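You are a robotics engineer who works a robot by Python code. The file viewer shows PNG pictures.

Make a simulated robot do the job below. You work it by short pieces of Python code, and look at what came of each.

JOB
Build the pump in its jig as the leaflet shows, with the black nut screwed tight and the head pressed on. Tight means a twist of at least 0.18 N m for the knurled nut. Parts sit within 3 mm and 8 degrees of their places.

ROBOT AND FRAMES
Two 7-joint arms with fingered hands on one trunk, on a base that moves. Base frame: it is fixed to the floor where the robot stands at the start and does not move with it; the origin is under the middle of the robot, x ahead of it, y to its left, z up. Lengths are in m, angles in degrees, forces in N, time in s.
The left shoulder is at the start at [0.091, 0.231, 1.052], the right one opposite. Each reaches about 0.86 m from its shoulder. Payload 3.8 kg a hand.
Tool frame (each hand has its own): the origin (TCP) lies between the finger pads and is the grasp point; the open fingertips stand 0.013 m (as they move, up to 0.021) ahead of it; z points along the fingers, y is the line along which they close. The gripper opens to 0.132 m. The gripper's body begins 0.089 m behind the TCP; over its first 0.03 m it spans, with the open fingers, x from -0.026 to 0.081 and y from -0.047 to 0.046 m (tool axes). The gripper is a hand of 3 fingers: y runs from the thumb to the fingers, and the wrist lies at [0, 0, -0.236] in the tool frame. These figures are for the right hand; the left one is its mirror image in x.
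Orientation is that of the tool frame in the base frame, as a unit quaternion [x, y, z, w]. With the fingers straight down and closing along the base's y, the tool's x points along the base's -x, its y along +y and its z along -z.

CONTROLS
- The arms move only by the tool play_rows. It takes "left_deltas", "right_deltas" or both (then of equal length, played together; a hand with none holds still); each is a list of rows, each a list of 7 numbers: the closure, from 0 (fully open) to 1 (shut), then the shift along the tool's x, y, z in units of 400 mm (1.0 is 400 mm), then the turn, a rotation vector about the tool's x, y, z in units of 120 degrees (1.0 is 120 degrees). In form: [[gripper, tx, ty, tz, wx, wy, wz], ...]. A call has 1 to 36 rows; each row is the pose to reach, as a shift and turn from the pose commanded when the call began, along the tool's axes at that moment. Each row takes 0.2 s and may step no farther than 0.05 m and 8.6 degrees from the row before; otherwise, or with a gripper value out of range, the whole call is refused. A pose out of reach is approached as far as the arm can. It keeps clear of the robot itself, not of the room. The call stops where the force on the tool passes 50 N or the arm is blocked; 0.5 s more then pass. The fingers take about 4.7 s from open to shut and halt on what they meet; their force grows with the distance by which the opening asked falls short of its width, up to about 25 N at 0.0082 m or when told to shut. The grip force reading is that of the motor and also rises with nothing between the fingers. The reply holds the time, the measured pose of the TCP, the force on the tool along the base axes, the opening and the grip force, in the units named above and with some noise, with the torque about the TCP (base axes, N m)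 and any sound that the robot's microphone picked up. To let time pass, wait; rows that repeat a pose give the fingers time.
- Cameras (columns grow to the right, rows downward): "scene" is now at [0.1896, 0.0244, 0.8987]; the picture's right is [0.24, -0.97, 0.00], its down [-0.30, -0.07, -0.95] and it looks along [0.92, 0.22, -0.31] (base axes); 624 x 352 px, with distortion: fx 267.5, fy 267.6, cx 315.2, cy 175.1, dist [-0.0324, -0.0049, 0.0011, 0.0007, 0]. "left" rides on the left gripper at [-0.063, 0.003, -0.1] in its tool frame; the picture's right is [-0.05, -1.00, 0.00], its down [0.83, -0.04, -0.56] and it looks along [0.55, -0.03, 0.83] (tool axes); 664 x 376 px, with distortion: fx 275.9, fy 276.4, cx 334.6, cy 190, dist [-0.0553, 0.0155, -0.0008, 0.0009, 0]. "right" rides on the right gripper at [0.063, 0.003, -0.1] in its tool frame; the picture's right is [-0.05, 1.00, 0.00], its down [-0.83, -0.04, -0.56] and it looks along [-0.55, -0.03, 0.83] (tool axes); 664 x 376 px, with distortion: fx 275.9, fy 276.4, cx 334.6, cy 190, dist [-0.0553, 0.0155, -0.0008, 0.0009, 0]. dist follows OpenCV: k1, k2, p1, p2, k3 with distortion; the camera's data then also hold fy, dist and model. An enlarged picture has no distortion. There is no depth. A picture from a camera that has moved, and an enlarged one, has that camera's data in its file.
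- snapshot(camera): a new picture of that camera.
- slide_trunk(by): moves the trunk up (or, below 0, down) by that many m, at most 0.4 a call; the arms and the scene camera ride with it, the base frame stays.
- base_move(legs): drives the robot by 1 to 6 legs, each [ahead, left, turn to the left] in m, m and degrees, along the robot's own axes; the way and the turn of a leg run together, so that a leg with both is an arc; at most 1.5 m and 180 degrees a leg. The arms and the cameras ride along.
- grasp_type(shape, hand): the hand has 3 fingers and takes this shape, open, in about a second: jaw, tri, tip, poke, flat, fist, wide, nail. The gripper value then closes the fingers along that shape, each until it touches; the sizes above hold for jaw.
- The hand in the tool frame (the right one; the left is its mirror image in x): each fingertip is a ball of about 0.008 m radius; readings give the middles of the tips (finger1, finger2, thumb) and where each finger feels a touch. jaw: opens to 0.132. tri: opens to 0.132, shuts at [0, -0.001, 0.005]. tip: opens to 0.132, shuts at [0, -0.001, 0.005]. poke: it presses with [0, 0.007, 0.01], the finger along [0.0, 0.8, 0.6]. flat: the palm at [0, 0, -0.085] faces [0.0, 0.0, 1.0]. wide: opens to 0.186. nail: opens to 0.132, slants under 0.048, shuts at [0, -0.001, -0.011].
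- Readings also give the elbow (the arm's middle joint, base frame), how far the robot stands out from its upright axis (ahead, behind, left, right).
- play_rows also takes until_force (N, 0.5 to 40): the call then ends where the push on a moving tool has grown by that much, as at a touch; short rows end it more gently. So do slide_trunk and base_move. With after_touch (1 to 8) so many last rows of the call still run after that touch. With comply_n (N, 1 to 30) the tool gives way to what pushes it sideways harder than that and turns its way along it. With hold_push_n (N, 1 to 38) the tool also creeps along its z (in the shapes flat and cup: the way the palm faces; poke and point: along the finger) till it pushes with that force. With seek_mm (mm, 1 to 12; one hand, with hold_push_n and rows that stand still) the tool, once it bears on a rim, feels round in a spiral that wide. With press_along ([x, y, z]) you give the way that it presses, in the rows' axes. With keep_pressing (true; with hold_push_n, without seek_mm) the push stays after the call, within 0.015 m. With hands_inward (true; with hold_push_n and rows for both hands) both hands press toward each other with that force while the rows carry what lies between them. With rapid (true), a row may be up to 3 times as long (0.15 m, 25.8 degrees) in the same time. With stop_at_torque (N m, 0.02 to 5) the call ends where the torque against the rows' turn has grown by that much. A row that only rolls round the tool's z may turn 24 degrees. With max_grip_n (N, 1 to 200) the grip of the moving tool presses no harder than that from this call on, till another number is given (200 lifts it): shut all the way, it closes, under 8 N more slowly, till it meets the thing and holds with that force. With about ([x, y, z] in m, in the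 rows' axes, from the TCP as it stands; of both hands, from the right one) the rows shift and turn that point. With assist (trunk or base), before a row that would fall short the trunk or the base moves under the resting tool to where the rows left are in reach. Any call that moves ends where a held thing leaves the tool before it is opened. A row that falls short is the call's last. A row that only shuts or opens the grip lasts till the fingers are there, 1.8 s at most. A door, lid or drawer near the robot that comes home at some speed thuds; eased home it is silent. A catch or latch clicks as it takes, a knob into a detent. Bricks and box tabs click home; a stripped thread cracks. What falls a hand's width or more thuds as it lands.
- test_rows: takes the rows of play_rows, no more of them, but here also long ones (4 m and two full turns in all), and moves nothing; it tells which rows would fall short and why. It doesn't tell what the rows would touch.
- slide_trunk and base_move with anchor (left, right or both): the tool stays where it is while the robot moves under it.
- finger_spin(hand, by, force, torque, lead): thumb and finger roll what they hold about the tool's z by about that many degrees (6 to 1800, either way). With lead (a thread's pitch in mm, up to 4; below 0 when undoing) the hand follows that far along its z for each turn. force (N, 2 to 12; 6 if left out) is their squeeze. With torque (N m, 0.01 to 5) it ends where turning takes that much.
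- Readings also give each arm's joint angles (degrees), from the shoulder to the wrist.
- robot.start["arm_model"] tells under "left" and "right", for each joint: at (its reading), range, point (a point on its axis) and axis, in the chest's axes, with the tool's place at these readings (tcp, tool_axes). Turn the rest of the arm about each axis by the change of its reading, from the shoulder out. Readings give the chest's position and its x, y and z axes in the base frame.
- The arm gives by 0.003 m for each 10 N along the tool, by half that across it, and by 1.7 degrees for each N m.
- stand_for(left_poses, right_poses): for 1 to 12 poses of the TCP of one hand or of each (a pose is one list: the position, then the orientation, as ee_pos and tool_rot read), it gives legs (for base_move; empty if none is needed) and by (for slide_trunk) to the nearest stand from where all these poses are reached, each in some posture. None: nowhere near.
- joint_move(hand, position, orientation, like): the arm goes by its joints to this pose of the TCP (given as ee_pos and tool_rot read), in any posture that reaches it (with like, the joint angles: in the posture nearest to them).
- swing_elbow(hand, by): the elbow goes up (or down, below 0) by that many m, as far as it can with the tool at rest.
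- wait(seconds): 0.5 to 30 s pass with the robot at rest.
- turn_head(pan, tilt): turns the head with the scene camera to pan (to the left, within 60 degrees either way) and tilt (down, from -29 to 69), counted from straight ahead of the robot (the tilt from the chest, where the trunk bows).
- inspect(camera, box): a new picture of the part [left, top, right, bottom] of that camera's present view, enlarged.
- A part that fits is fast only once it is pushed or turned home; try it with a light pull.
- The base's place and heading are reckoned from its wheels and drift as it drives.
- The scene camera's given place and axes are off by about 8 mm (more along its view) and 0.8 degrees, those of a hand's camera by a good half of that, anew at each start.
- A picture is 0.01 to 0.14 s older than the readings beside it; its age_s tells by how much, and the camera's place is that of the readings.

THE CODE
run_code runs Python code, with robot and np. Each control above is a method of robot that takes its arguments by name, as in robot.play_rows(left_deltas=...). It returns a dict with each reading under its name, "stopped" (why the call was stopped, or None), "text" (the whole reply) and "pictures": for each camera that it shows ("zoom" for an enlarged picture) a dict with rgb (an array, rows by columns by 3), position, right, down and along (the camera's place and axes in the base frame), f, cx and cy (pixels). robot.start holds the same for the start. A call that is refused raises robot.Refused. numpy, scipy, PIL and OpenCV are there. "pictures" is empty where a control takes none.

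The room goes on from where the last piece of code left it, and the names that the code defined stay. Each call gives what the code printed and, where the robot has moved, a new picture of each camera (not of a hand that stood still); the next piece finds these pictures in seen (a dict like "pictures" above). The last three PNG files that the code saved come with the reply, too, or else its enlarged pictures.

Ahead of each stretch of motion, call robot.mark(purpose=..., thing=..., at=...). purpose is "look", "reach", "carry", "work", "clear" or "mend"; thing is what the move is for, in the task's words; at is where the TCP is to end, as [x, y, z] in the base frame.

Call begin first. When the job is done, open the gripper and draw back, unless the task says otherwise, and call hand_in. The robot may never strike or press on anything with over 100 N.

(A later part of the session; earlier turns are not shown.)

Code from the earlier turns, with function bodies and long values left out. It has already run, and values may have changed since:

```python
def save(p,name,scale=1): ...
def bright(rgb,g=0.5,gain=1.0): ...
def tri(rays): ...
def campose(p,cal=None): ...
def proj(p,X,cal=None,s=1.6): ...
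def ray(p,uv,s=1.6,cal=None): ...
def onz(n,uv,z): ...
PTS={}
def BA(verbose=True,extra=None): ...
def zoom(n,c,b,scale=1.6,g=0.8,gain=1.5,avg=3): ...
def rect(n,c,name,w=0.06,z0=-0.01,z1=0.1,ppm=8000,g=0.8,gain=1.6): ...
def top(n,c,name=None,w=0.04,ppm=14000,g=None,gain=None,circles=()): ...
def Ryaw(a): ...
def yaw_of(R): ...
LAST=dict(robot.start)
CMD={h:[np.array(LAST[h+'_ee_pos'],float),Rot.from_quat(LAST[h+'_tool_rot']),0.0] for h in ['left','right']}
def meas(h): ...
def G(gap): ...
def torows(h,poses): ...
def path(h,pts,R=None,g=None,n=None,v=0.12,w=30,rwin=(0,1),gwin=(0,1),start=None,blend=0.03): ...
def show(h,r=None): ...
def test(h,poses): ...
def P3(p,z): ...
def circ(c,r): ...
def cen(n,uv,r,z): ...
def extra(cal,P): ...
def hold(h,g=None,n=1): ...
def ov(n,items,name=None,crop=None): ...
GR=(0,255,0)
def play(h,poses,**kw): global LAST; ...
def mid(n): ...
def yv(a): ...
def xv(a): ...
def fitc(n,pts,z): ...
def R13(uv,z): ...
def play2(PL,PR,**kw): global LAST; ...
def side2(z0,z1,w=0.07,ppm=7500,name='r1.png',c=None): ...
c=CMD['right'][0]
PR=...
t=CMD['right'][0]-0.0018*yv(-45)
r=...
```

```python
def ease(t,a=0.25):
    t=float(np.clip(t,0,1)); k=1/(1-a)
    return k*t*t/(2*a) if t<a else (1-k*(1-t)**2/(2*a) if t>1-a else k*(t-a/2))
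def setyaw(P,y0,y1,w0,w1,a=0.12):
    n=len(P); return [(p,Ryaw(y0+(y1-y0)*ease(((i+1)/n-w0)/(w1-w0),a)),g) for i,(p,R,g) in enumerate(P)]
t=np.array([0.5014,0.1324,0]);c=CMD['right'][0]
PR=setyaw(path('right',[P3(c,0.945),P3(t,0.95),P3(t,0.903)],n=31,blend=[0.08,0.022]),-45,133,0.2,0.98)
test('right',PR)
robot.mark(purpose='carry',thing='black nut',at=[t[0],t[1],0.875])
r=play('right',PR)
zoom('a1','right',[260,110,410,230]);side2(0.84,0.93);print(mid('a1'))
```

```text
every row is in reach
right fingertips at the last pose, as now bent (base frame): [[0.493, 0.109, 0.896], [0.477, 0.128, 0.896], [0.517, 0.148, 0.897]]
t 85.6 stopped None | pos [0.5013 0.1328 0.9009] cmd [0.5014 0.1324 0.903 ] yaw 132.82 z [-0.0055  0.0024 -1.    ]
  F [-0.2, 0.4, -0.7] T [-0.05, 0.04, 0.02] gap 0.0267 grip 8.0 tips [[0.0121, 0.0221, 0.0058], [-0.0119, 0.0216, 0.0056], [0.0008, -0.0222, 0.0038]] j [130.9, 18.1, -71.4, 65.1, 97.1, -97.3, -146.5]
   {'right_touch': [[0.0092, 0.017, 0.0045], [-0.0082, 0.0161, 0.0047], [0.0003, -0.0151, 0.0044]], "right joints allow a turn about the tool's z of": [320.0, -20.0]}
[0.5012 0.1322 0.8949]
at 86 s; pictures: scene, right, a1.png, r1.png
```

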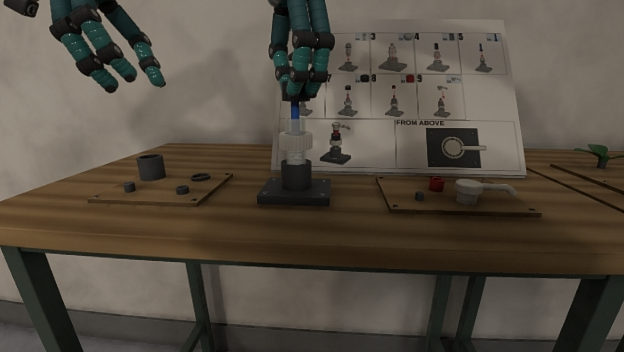

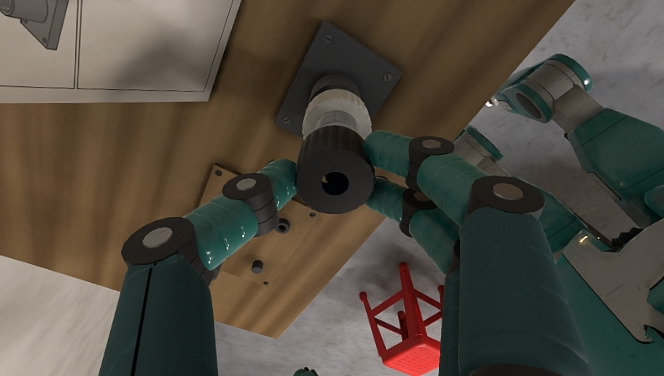

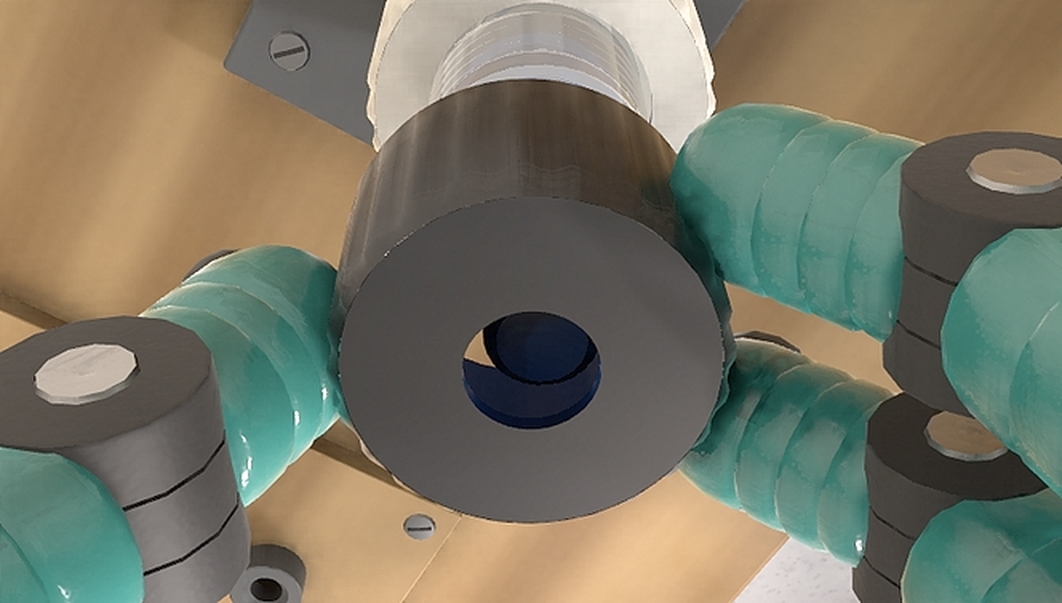

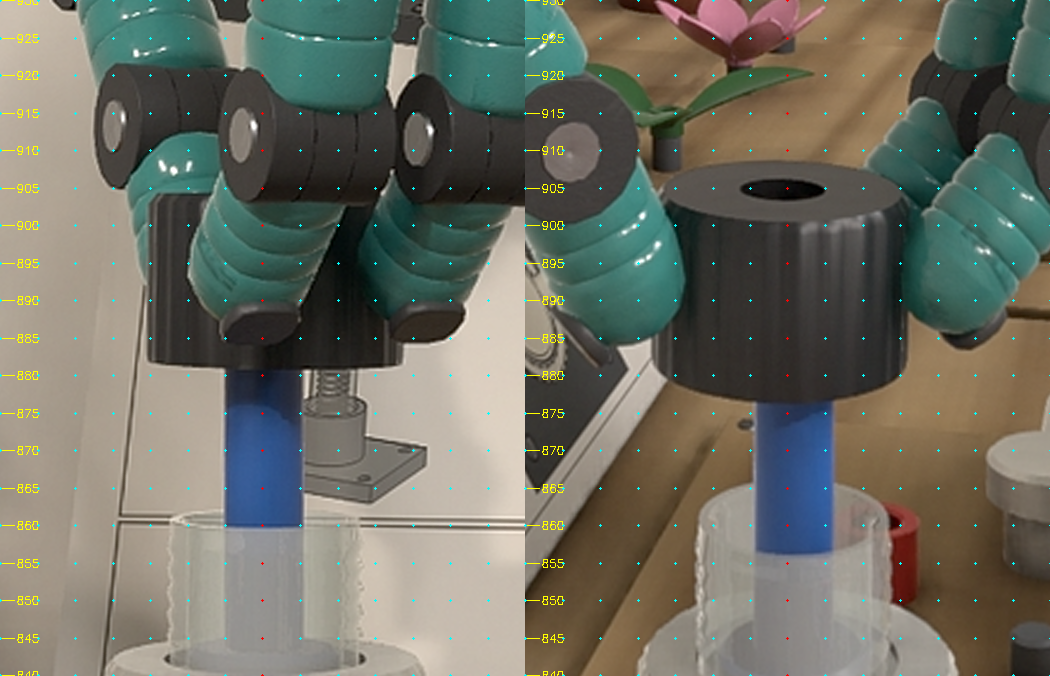

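```python
t=CMD['right'][0]+0.0013*yv(19)-0.0014*xv(19)
r=play('right',path('right',[P3(t,0.902),P3(t,0.885)],n=6,blend=0.0008),until_force=3)
zoom('b1','right',[260,110,410,230]);side2(0.83,0.91,ppm=8000);print(mid('b1'))
```

```text
t 87.1 stopped None | pos [0.4983 0.1337 0.8833] cmd [0.4997 0.1332 0.885 ] yaw 132.61 z [-0.0055  0.0024 -1.    ]
  F [0.0, -0.5, -0.6] T [0.01, -0.02, -0.02] gap 0.0267 grip 8.0 tips [[0.0126, 0.0207, 0.0045], [-0.0119, 0.0216, 0.0056], [0.0008, -0.0222, 0.0038]] j [129.1, 18.1, -71.8, 66.9, 95.9, -96.0, -145.3]
   {'right_touch': [[0.0096, 0.0161, 0.0049], [-0.0078, 0.0167, 0.0054], [0.0002, -0.0152, 0.0043]], "right joints allow a turn about the tool's z of": [320.0, -20.0]}
[0.4981 0.1336 0.8778]
at 87 s; pictures: scene, right, b1.png, r1.png
```

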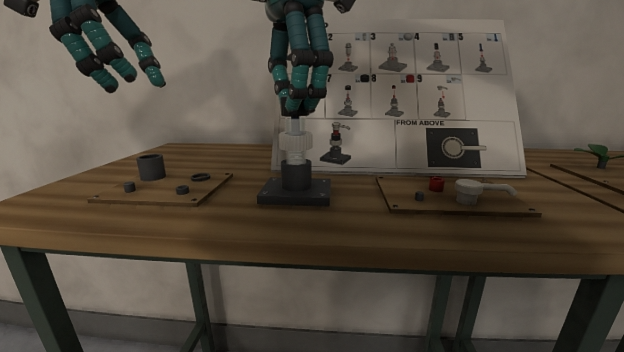

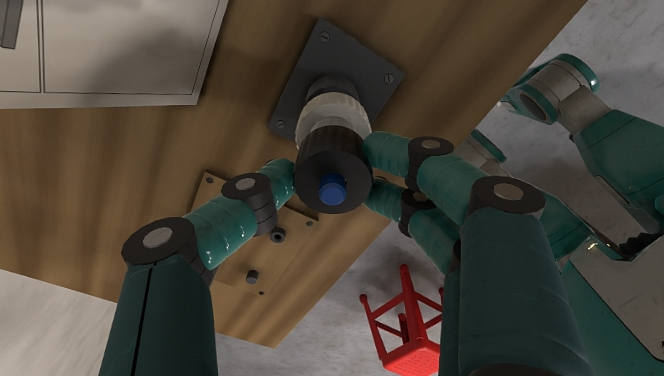

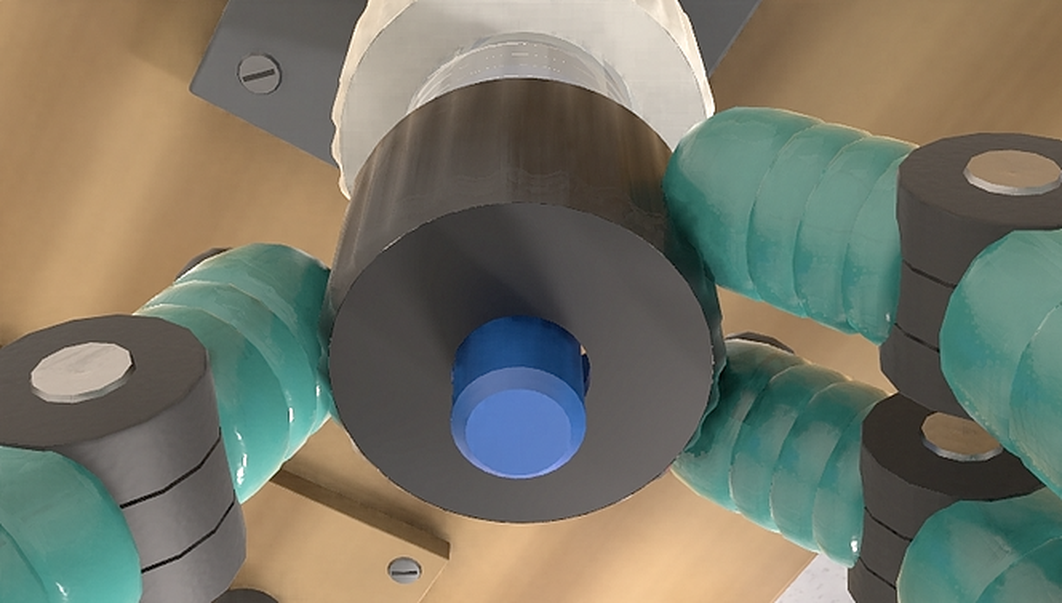

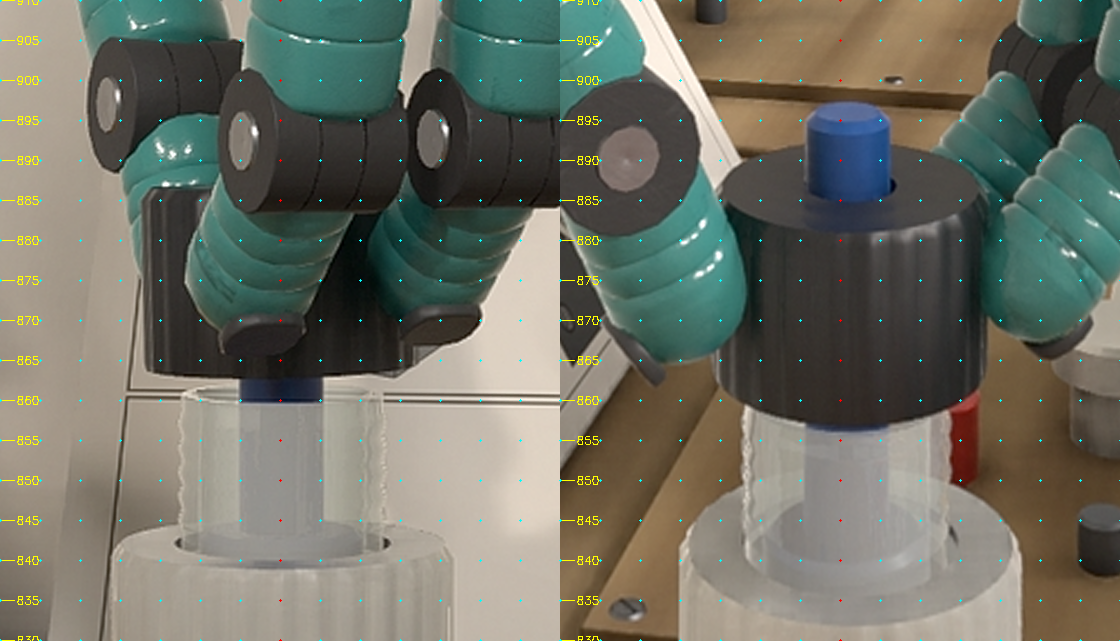

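```python
t=CMD['right'][0]+0.0003*xv(19)
r=play('right',path('right',[P3(t,0.884),P3(t,0.864)],n=9,blend=0.0005),until_force=3)
zoom('c1','right',[260,110,410,230]);side2(0.83,0.91,ppm=8000);print(mid('c1'))
```

```text
t 89.3 stopped stopped in row 8 (right hand): the force on the tool changed by as much as was asked; the commanded pose now lies on the row's line, as far along as the tool got | pos [0.4993 0.1332 0.8721] cmd [0.4999 0.1333 0.8721] yaw 132.61 z [-0.0055  0.0024 -1.    ]
  F [0.4, 0.4, 1.9] T [0.01, 0.0, 0.02] gap 0.0275 grip 7.8 tips [[0.0114, 0.0225, 0.0049], [-0.0119, 0.0216, 0.0056], [0.0008, -0.0222, 0.0038]] j [127.8, 17.9, -72.2, 67.3, 94.9, -95.1, -145.2]
   {'right_touch': [[0.0085, 0.0162, 0.0055], [-0.0085, 0.016, 0.0045], [-0.0008, -0.0149, 0.0037]], "right joints allow a turn about the tool's z of": [320.0, -20.0], 'stopped in row 8 (right hand)': "the force on the tool changed by as much as was asked; the commanded pose now lies on the row's line, as far along as the tool got"}
[0.4998 0.1343 0.864 ]
at 89 s; pictures: scene, right, c1.png, r1.png
```

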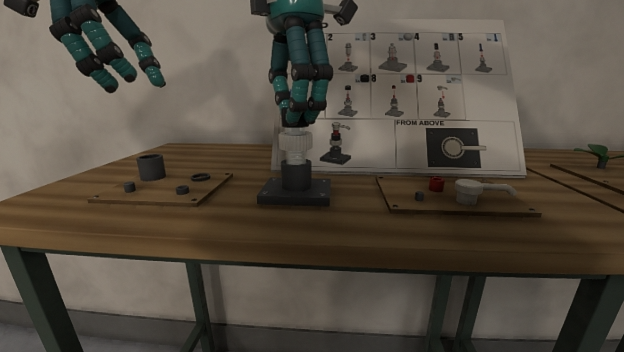

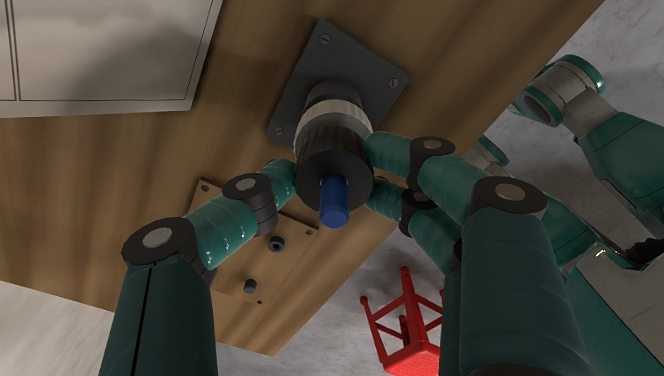

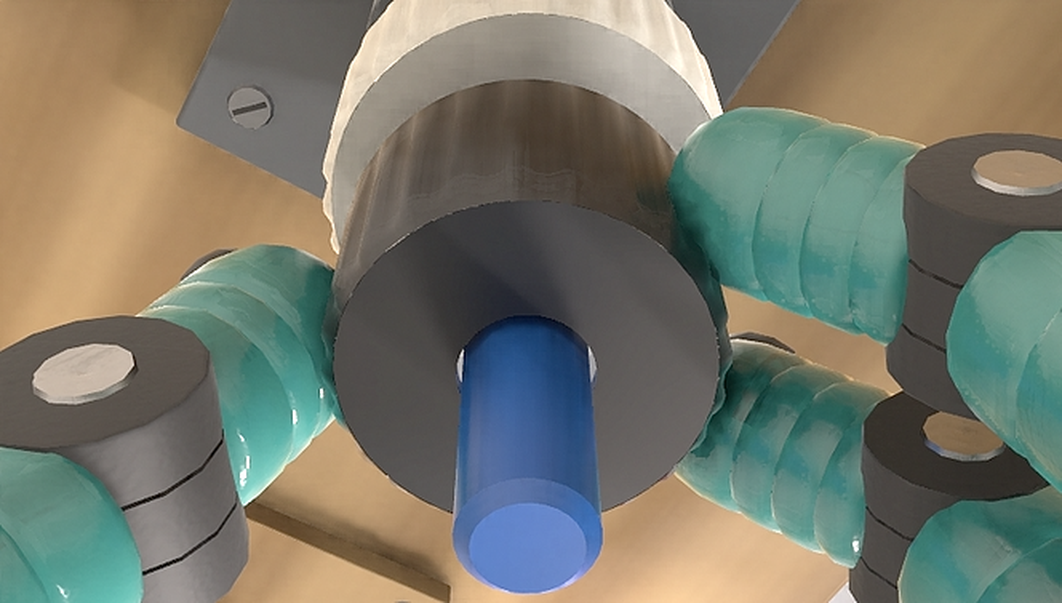

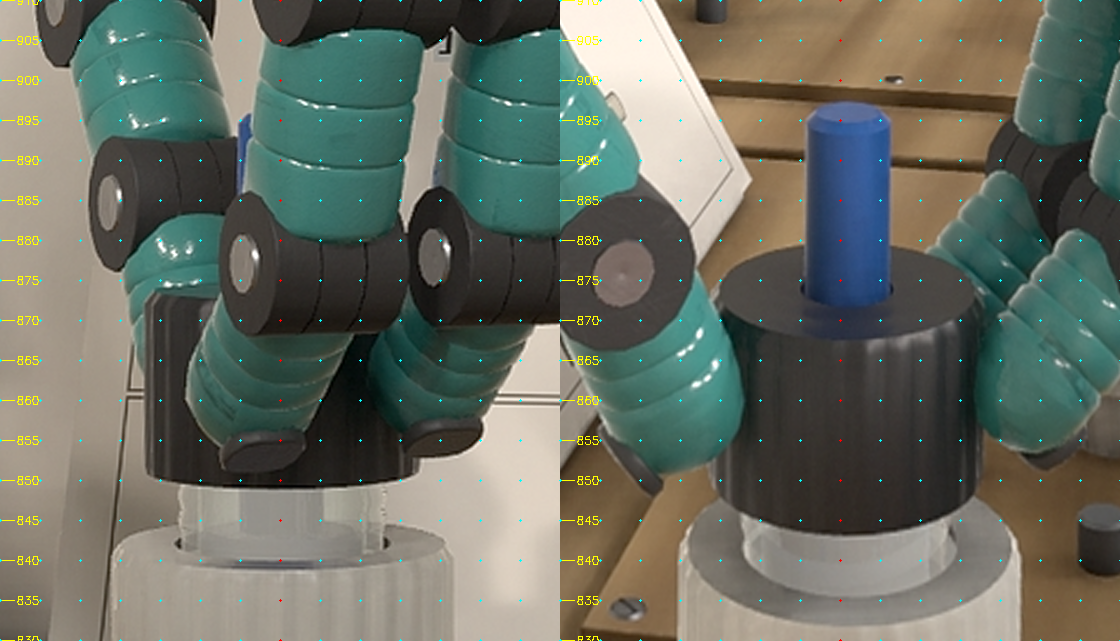

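```python
YAW=133.0
AB=[0,0.0013,0]
def spin(deg,g,n=None,a=0.15,dz=0,gs=None,**kw):
    """roll about the nut's axis; deg>0 is clockwise from above"""
    global LAST,YAW
    n=n or int(np.ceil(abs(deg)/(1-a)/22))
    rows=[[g if gs is None else gs[i],0,0,dz*ease((i+1)/n,a)/0.4,0,0,deg*ease((i+1)/n,a)/120] for i in range(n)]
    ax=CMD['right'][0]+AB[1]*yv(YAW)
    r=robot.play_rows(right_deltas=rows,about=AB,**kw);LAST=r
    want=YAW-deg
    if r['stopped']:
        m=yaw_of(meas('right')[1]); mid_=YAW-deg/2; want=mid_+((m-mid_+180)%360-180)
    YAW=want
    p=ax-AB[1]*yv(YAW); p[2]=meas('right')[0][2] if ('hold_push_n' in kw or r['stopped']) else p[2]-dz
    CMD['right']=[p,Ryaw(YAW),rows[-1][0]]; show('right'); return r
robot.mark(purpose='work',thing='black nut',at=[0.4995,0.1325,0.863])
r=spin(310,1.0,n=18,hold_push_n=3,stop_at_torque=0.15)
zoom('d1','right',[260,110,410,230]);side2(0.83,0.91,ppm=8000);print(mid('d1'))
```

```text
t 93.4 stopped None | pos [0.498  0.1332 0.8666] cmd [0.4989 0.1337 0.8666] yaw -176.91 z [-0.0041  0.0019 -1.    ]
  F [0.5, -0.2, 1.7] T [-0.02, -0.02, 0.01] gap 0.0275 grip 8.5 tips [[0.0122, 0.0223, 0.0046], [-0.0119, 0.0216, 0.0056], [0.0008, -0.0222, 0.0038]] j [122.9, 16.1, -64.4, 68.0, 87.1, -100.4, 165.1]
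   {'right_touch': [[0.0092, 0.0159, 0.0043], [-0.0076, 0.0158, 0.0054], [-0.0001, -0.0147, 0.0036]], "right joints allow a turn about the tool's z of": [10.0, -330.0]}
[0.4971 0.133  0.8616]
at 93 s; pictures: scene, right, d1.png, r1.png
```

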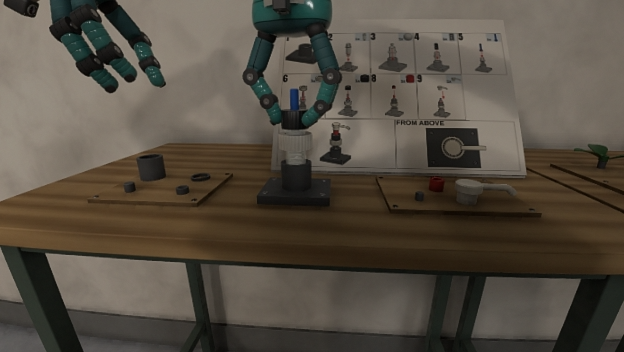

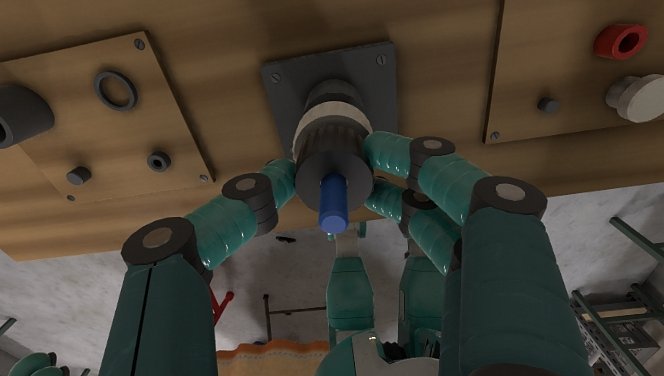

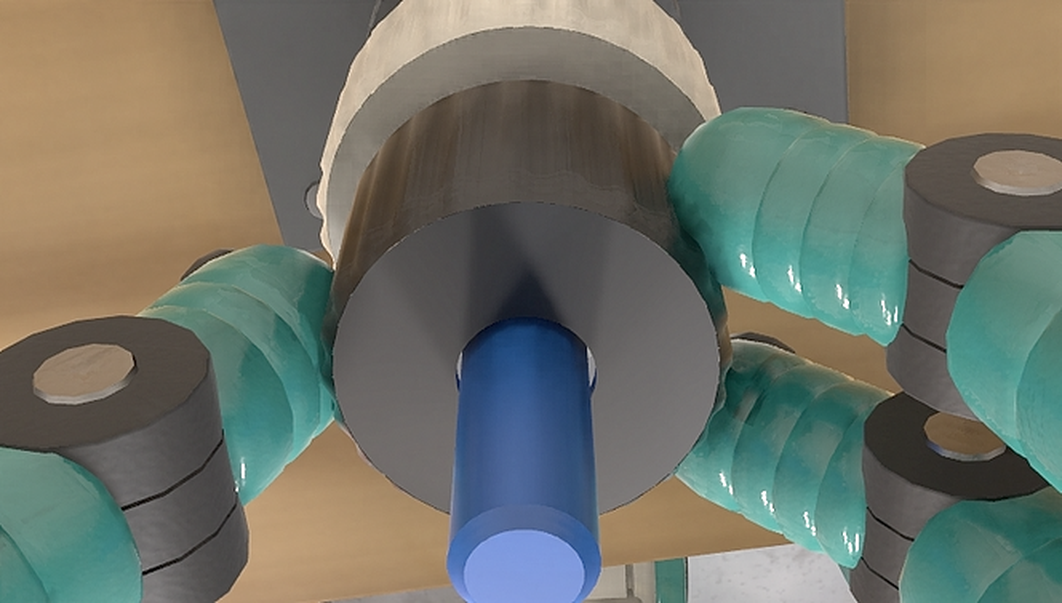

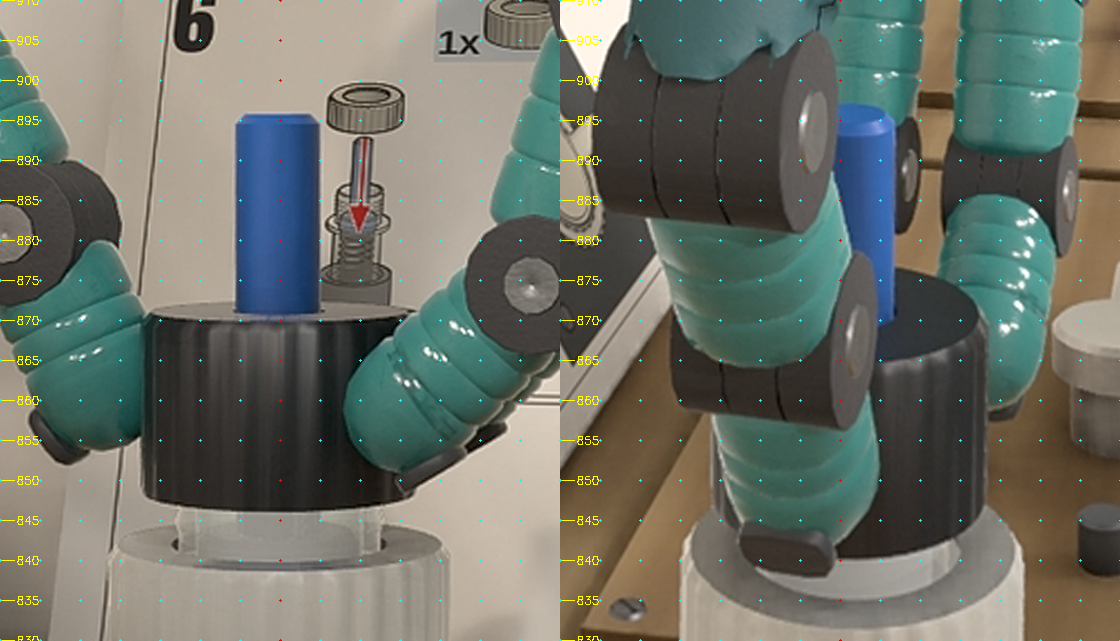

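```python
def rewind(deg,grip_n=8,a=0.12):
    global LAST,YAW
    n=int(np.ceil(deg/(1-a)/23.5)); go=G(0.041)
    rows=[[go,0,0,0,0,0,0]]+[[go,0,0,0,0,0,-deg*ease((i+1)/n,a)/120] for i in range(n)]+[[1.0,0,0,0,0,0,-deg/120]]
    ax=CMD['right'][0]+AB[1]*yv(YAW)
    r=robot.play_rows(right_deltas=rows,about=AB,max_grip_n=grip_n);LAST=r
    YAW+=deg; CMD['right']=[ax-AB[1]*yv(YAW),Ryaw(YAW),1.0]; show('right'); return r
robot.mark(purpose='work',thing='black nut',at=[0.4995,0.1325,0.863])
r=rewind(320)
if not r['stopped'] and r['right_grasp_force']>5:
    r=spin(320,1.0,n=18,hold_push_n=3,stop_at_torque=0.13)
zoom('d1','right',[260,110,410,230]);side2(0.83,0.91,ppm=8000);print(mid('d1'))
```

```text
t 99.5 stopped None | pos [0.499  0.1338 0.8677] cmd [0.4998 0.1334 0.8666] yaw 143.06 z [-0.0032  0.0032 -1.    ]
  F [0.7, -0.8, -0.2] T [0.01, -0.03, -0.03] gap 0.0271 grip 8.0 tips [[0.0116, 0.0221, 0.0052], [-0.0119, 0.0216, 0.0056], [0.0008, -0.0222, 0.0038]] j [123.8, 16.5, -66.0, 67.5, 88.6, -99.0, -155.4]
   {'right_touch': [[0.0107, 0.0174, 0.0054], [-0.0087, 0.0158, 0.0045], [-0.0002, -0.0158, 0.0039]], "right joints allow a turn about the tool's z of": [330.0, -10.0]}
t 103.7 stopped None | pos [0.4973 0.1338 0.8628] cmd [0.4989 0.1337 0.8628] yaw -177.25 z [-0.0041  0.0039 -1.    ]
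  F [-0.5, -0.1, 2.7] T [-0.01, 0.02, 0.04] gap 0.0272 grip 7.9 tips [[0.0116, 0.0221, 0.0052], [-0.0119, 0.0216, 0.0056], [0.0008, -0.0222, 0.0038]] j [112.4, 8.6, -45.0, 67.7, 66.3, -113.6, 161.8]
   {'right_touch': [[0.0088, 0.0171, 0.0049], [-0.0091, 0.0157, 0.0049], [0.0, -0.0153, 0.0032]], "right joints allow a turn about the tool's z of": [10.0, -330.0]}
[0.4986 0.1334 0.8569]
at 104 s; pictures: scene, right, d1.png, r1.png
```

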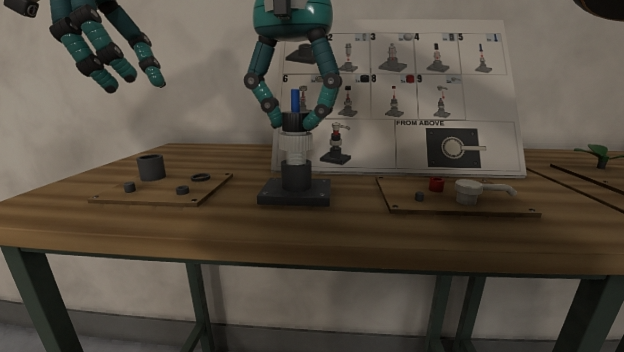

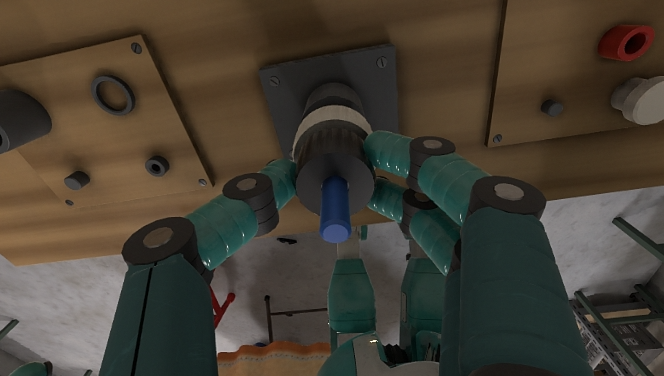

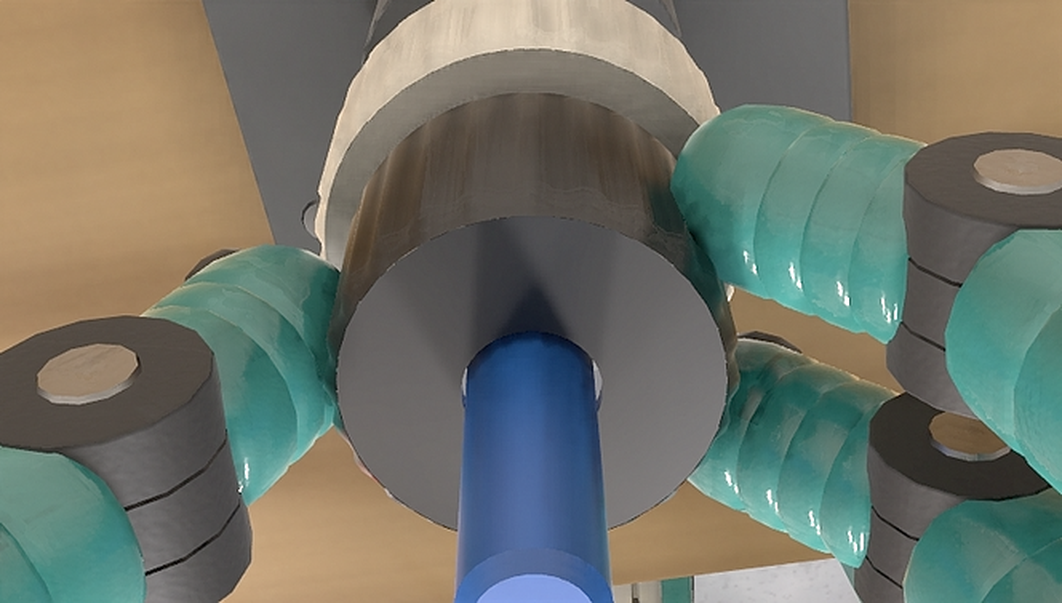

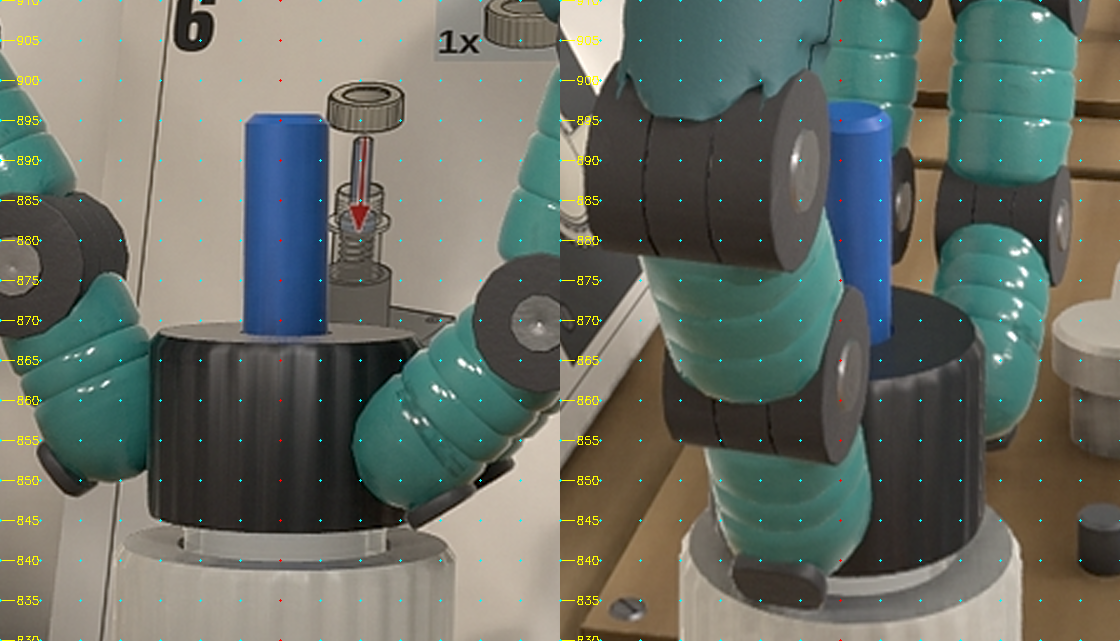

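```python
def rewind(deg,grip_n=8,a=0.12,up=0.0):
    global LAST,YAW
    n=int(np.ceil(deg/(1-a)/23.5)); go=G(0.041)
    rows=[[go,0,0,0,0,0,0]]+[[go,0,0,-up/0.4*(i+1)/n,0,0,-deg*ease((i+1)/n,a)/120] for i in range(n)]+[[1.0,0,0,-up/0.4,0,0,-deg/120]]
    ax=CMD['right'][0]+AB[1]*yv(YAW)+[0,0,up]
    r=robot.play_rows(right_deltas=rows,about=AB,max_grip_n=grip_n);LAST=r
    YAW+=deg; CMD['right']=[ax-AB[1]*yv(YAW),Ryaw(YAW),1.0]; show('right'); return r
print(LAST['right_elbow'])
robot.mark(purpose='work',thing='black nut',at=[0.4995,0.1325,0.863])
r=rewind(315,6,up=0.004)
if not r['stopped'] and r['right_grasp_force']>3:
    r=spin(290,1.0,n=19,hold_push_n=2,stop_at_torque=0.11)
zoom('d1','right',[260,110,410,230]);side2(0.83,0.91,ppm=8000);print(mid('d1'),LAST['right_elbow'])
```

```text
[0.3985, -0.1263, 0.9907]
t 109.5 stopped None | pos [0.4985 0.1337 0.8661] cmd [0.4999 0.1334 0.8668] yaw 138.06 z [-0.0033 -0.003  -1.    ]
  F [0.7, 0.6, 0.4] T [0.04, -0.01, 0.01] gap 0.0259 grip 6.2 tips [[0.0118, 0.0232, 0.0051], [-0.0119, 0.0216, 0.0056], [0.0008, -0.0222, 0.0038]] j [123.2, 15.9, -65.0, 67.2, 87.4, -100.0, -150.4]
   {'right_touch': [[0.0086, 0.0173, 0.0052], [-0.0089, 0.0157, 0.0046], [0.0003, -0.0153, 0.0049]], "right joints allow a turn about the tool's z of": [320.0, -20.0]}
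t 113.7 stopped None | pos [0.4976 0.1337 0.863 ] cmd [0.4984 0.1335 0.863 ] yaw -151.87 z [ 0.  0. -1.]
  F [0.1, -1.0, 2.6] T [-0.03, -0.01, 0.0] gap 0.0258 grip 6.4 tips [[0.0116, 0.0216, 0.0052], [-0.0119, 0.0216, 0.0056], [0.0008, -0.0222, 0.0038]] j [112.6, 8.5, -45.3, 67.6, 66.4, -113.5, 136.7]
   {'right_touch': [[0.0093, 0.0173, 0.0053], [-0.0077, 0.0154, 0.0046], [-0.0002, -0.0148, 0.0048]], "right joints allow a turn about the tool's z of": [30.0, -310.0]}
[0.4991 0.134  0.8581] [0.3988, -0.1283, 0.9896]
at 114 s; pictures: scene, right, d1.png, r1.png
```

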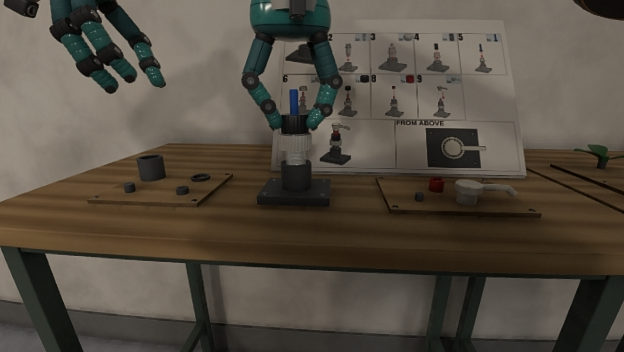

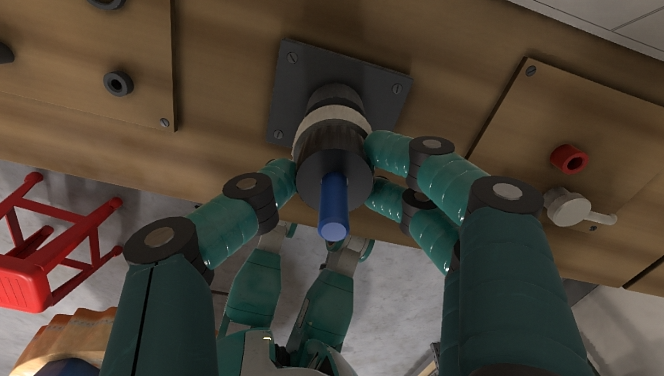

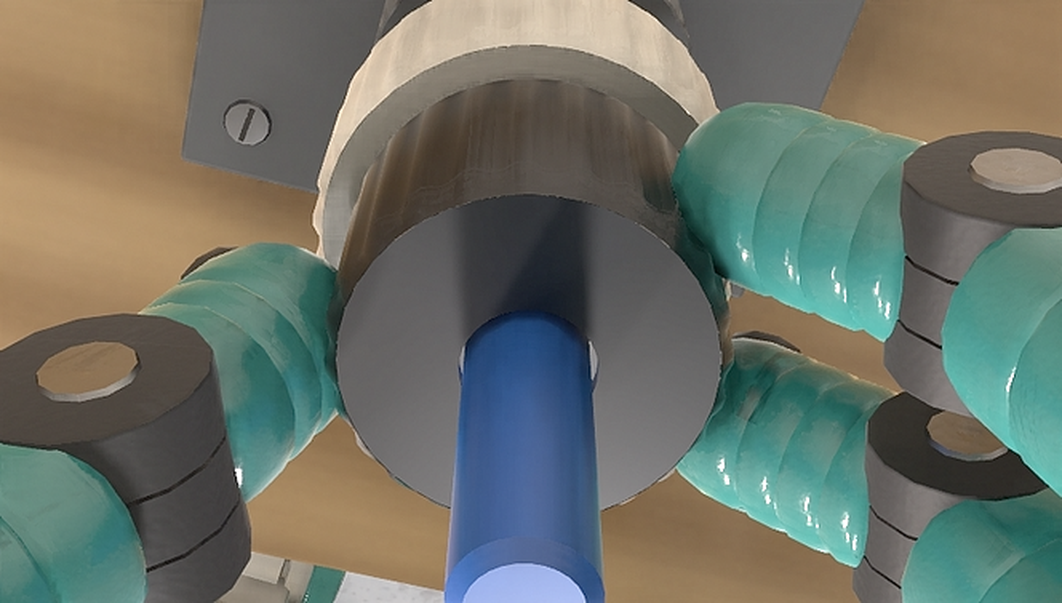

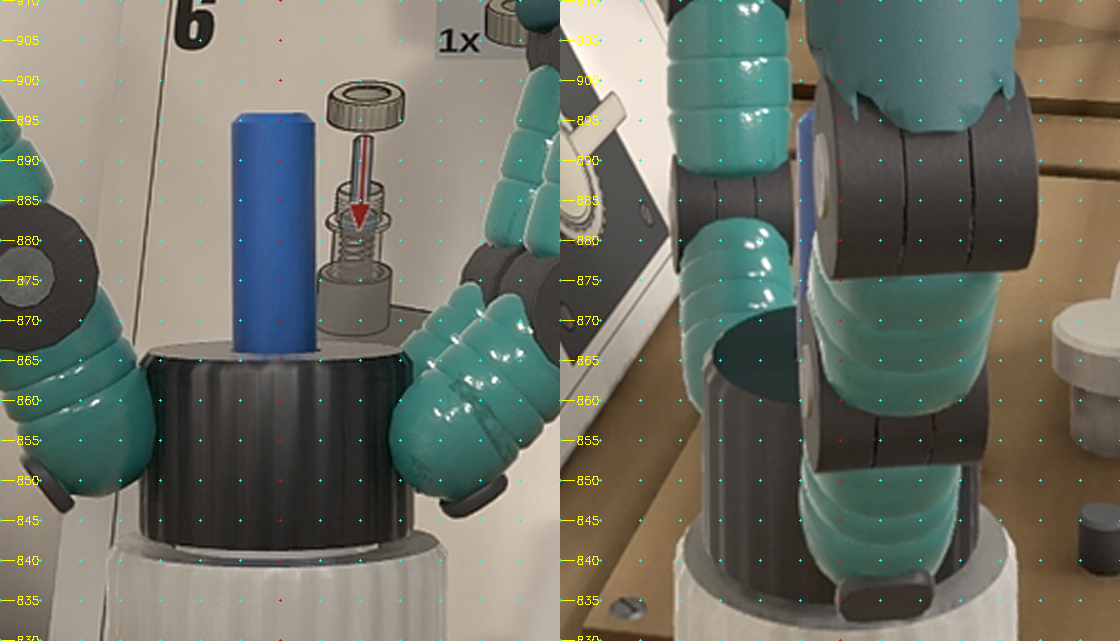

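```python
robot.mark(purpose='work',thing='black nut',at=[0.4995,0.1325,0.862])
r=rewind(270,8,up=0.0012)
if not r['stopped'] and r['right_grasp_force']>3:
    r=spin(240,1.0,n=28,a=0.1,hold_push_n=2,stop_at_torque=0.09)
zoom('d1','right',[260,110,410,230]);side2(0.83,0.91,ppm=8000);print(mid('d1'),LAST['right_elbow'],YAW)
```

```text
t 119.2 stopped None | pos [0.4999 0.1334 0.8636] cmd [0.5001 0.133  0.8642] yaw 117.99 z [-0.001  -0.0017 -1.    ]
  F [0.3, -0.2, 0.7] T [0.02, 0.02, 0.0] gap 0.0264 grip 8.2 tips [[0.0127, 0.023, 0.0045], [-0.0119, 0.0226, 0.0049], [0.0001, -0.021, 0.0043]] j [122.6, 15.8, -64.3, 67.5, 86.4, -100.5, -130.1]
   {'right_touch': [[0.0085, 0.0173, 0.005], [-0.0092, 0.0171, 0.0051], [-0.0005, -0.0153, 0.0043]], "right joints allow a turn about the tool's z of": [300.0, -40.0]}
t 124.3 stopped stopped in row 23 (right hand): the torque grew by the amount asked; the commanded pose is now the measured one | pos [0.4967 0.132  0.8626] cmd [0.4978 0.132  0.8626] yaw -70.88 z [ 0.  0. -1.]
  F [0.1, 0.7, 1.1] T [0.04, -0.05, 0.02] gap 0.0262 grip 7.4 tips [[0.0119, 0.0223, 0.0048], [-0.0119, 0.0226, 0.0049], [0.0001, -0.021, 0.0043]] j [116.0, 12.2, -52.8, 68.4, 74.7, -108.5, 57.9]
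   {'right_touch': [[0.0093, 0.0171, 0.0047], [-0.0079, 0.0173, 0.0049], [-0.0004, -0.0146, 0.0037]], "right joints allow a turn about the tool's z of": [110.0, -230.0], 'stopped in row 23 (right hand)': 'the torque grew by the amount asked; the commanded pose is now the measured one'}
[0.499  0.1339 0.8558] [0.4035, -0.1383, 1.0121] -70.87560292335874
at 124 s; pictures: scene, right, d1.png, r1.png
```

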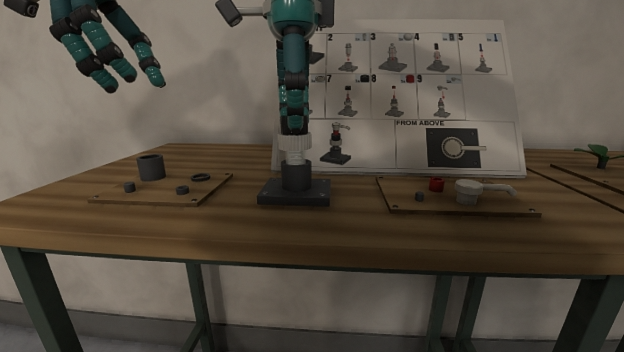

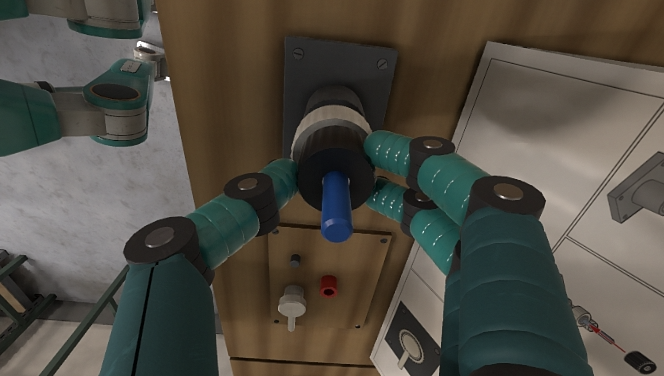

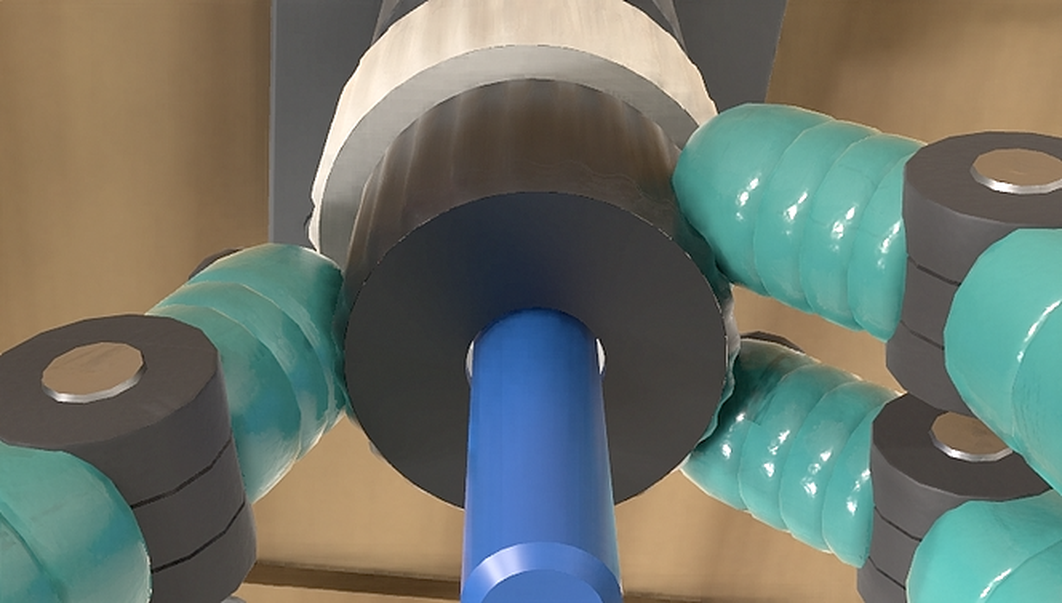

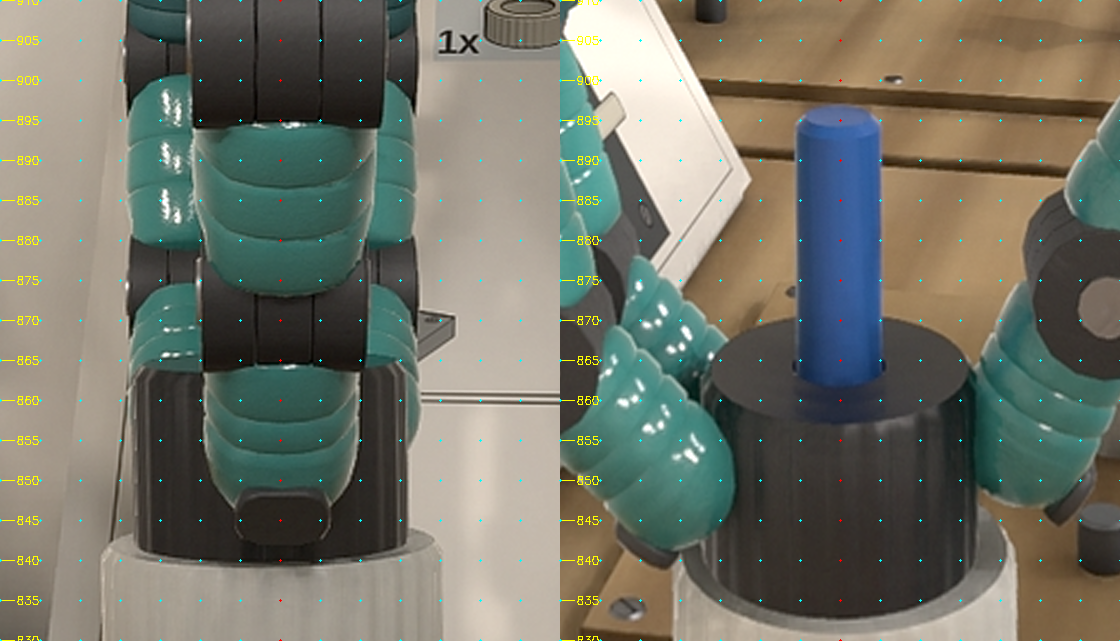

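```python
robot.mark(purpose='work',thing='black nut',at=[0.498,0.132,0.862])
rows=[[1.0,0,0,0,0,0,0]]+[[1.0,0,0,0,0,0,(i+1)*2.0/120] for i in range(30)]
r=robot.play_rows(right_deltas=rows,about=AB,max_grip_n=16,stop_at_torque=0.24);LAST=r;show('right')
zoom('e1','right',[260,110,410,230]);side2(0.83,0.91,ppm=8000);print(mid('e1'))
```

```text
t 125.8 stopped stopped in row 5 (right hand): the torque grew by the amount asked; the commanded pose is now the measured one | pos [0.4965 0.1317 0.8624] cmd [0.4978 0.132  0.8626] yaw -76.44 z [ 0.0007 -0.0056 -1.    ]
  F [0.4, -0.8, -0.2] T [0.02, 0.01, 0.17] gap 0.0257 grip 16.1 tips [[0.0117, 0.0207, 0.0044], [-0.0122, 0.0214, 0.0054], [0.0001, -0.021, 0.0043]] j [118.5, 14.0, -57.8, 68.6, 79.8, -105.1, 64.3]
   {'right_touch': [[0.0089, 0.0178, 0.0051], [-0.0081, 0.0169, 0.0056], [0.001, -0.0159, 0.0042]], "right joints allow a turn about the tool's z of": [110.0, -230.0], 'stopped in row 5 (right hand)': 'the torque grew by the amount asked; the commanded pose is now the measured one'}
[0.4984 0.1326 0.8558]
at 126 s; pictures: scene, right, e1.png, r1.png
```

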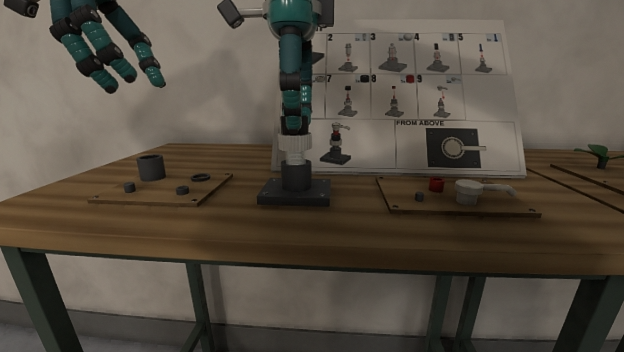

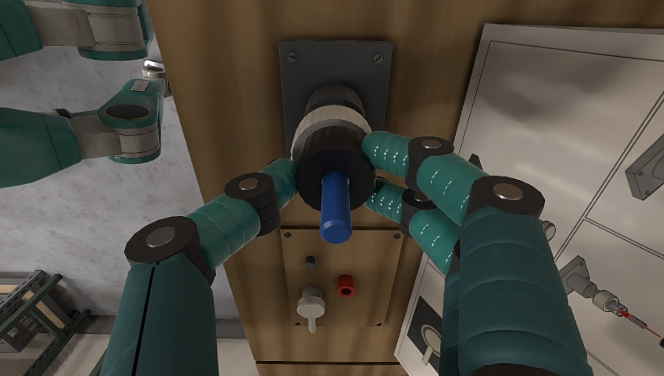

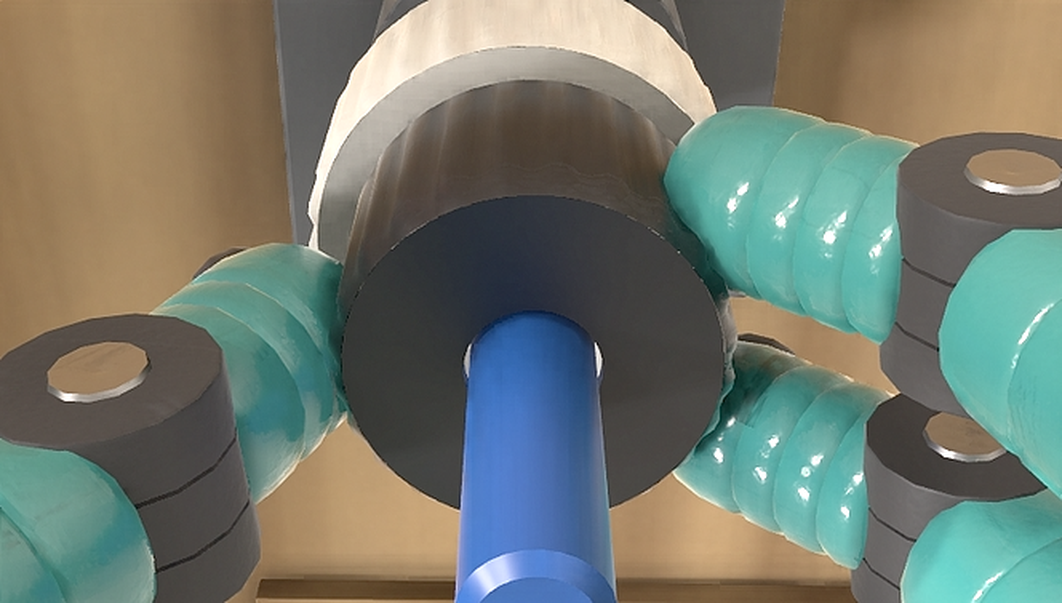

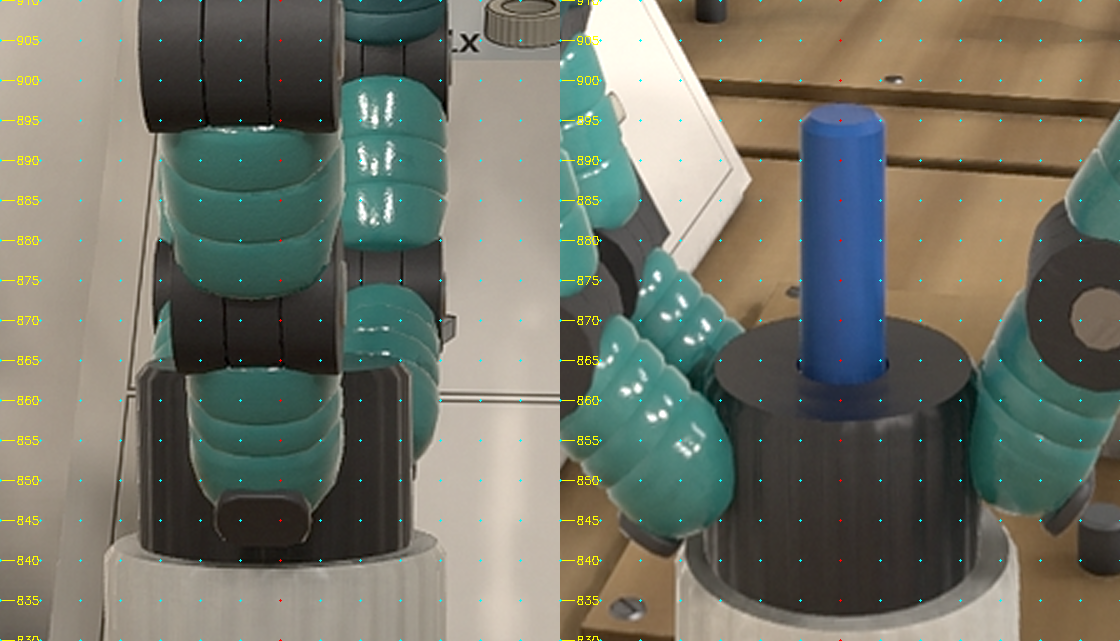

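```python
rows=[[1.0,0,0,0,0,0,a/120] for a in (0.5,1.0,1.5)]
r=robot.play_rows(right_deltas=rows,about=AB,stop_at_torque=0.2);LAST=r;show('right')
```

```text
t 126.7 stopped None | pos [0.4963 0.1315 0.8624] cmd [0.4978 0.132  0.8626] yaw -77.91 z [ 0.0003 -0.0028 -1.    ]
  F [1.3, -1.0, -0.1] T [-0.03, 0.01, 0.26] gap 0.0257 grip 15.6 tips [[0.0117, 0.0207, 0.0044], [-0.0122, 0.0214, 0.0054], [0.0001, -0.021, 0.0043]] j [119.8, 15.0, -60.3, 68.8, 82.3, -103.2, 66.1]
   {'right_touch': [[0.009, 0.0167, 0.0051], [-0.0076, 0.0163, 0.0039], [0.0001, -0.0148, 0.0042]], "right joints allow a turn about the tool's z of": [110.0, -230.0]}
at 127 s; pictures: scene
```

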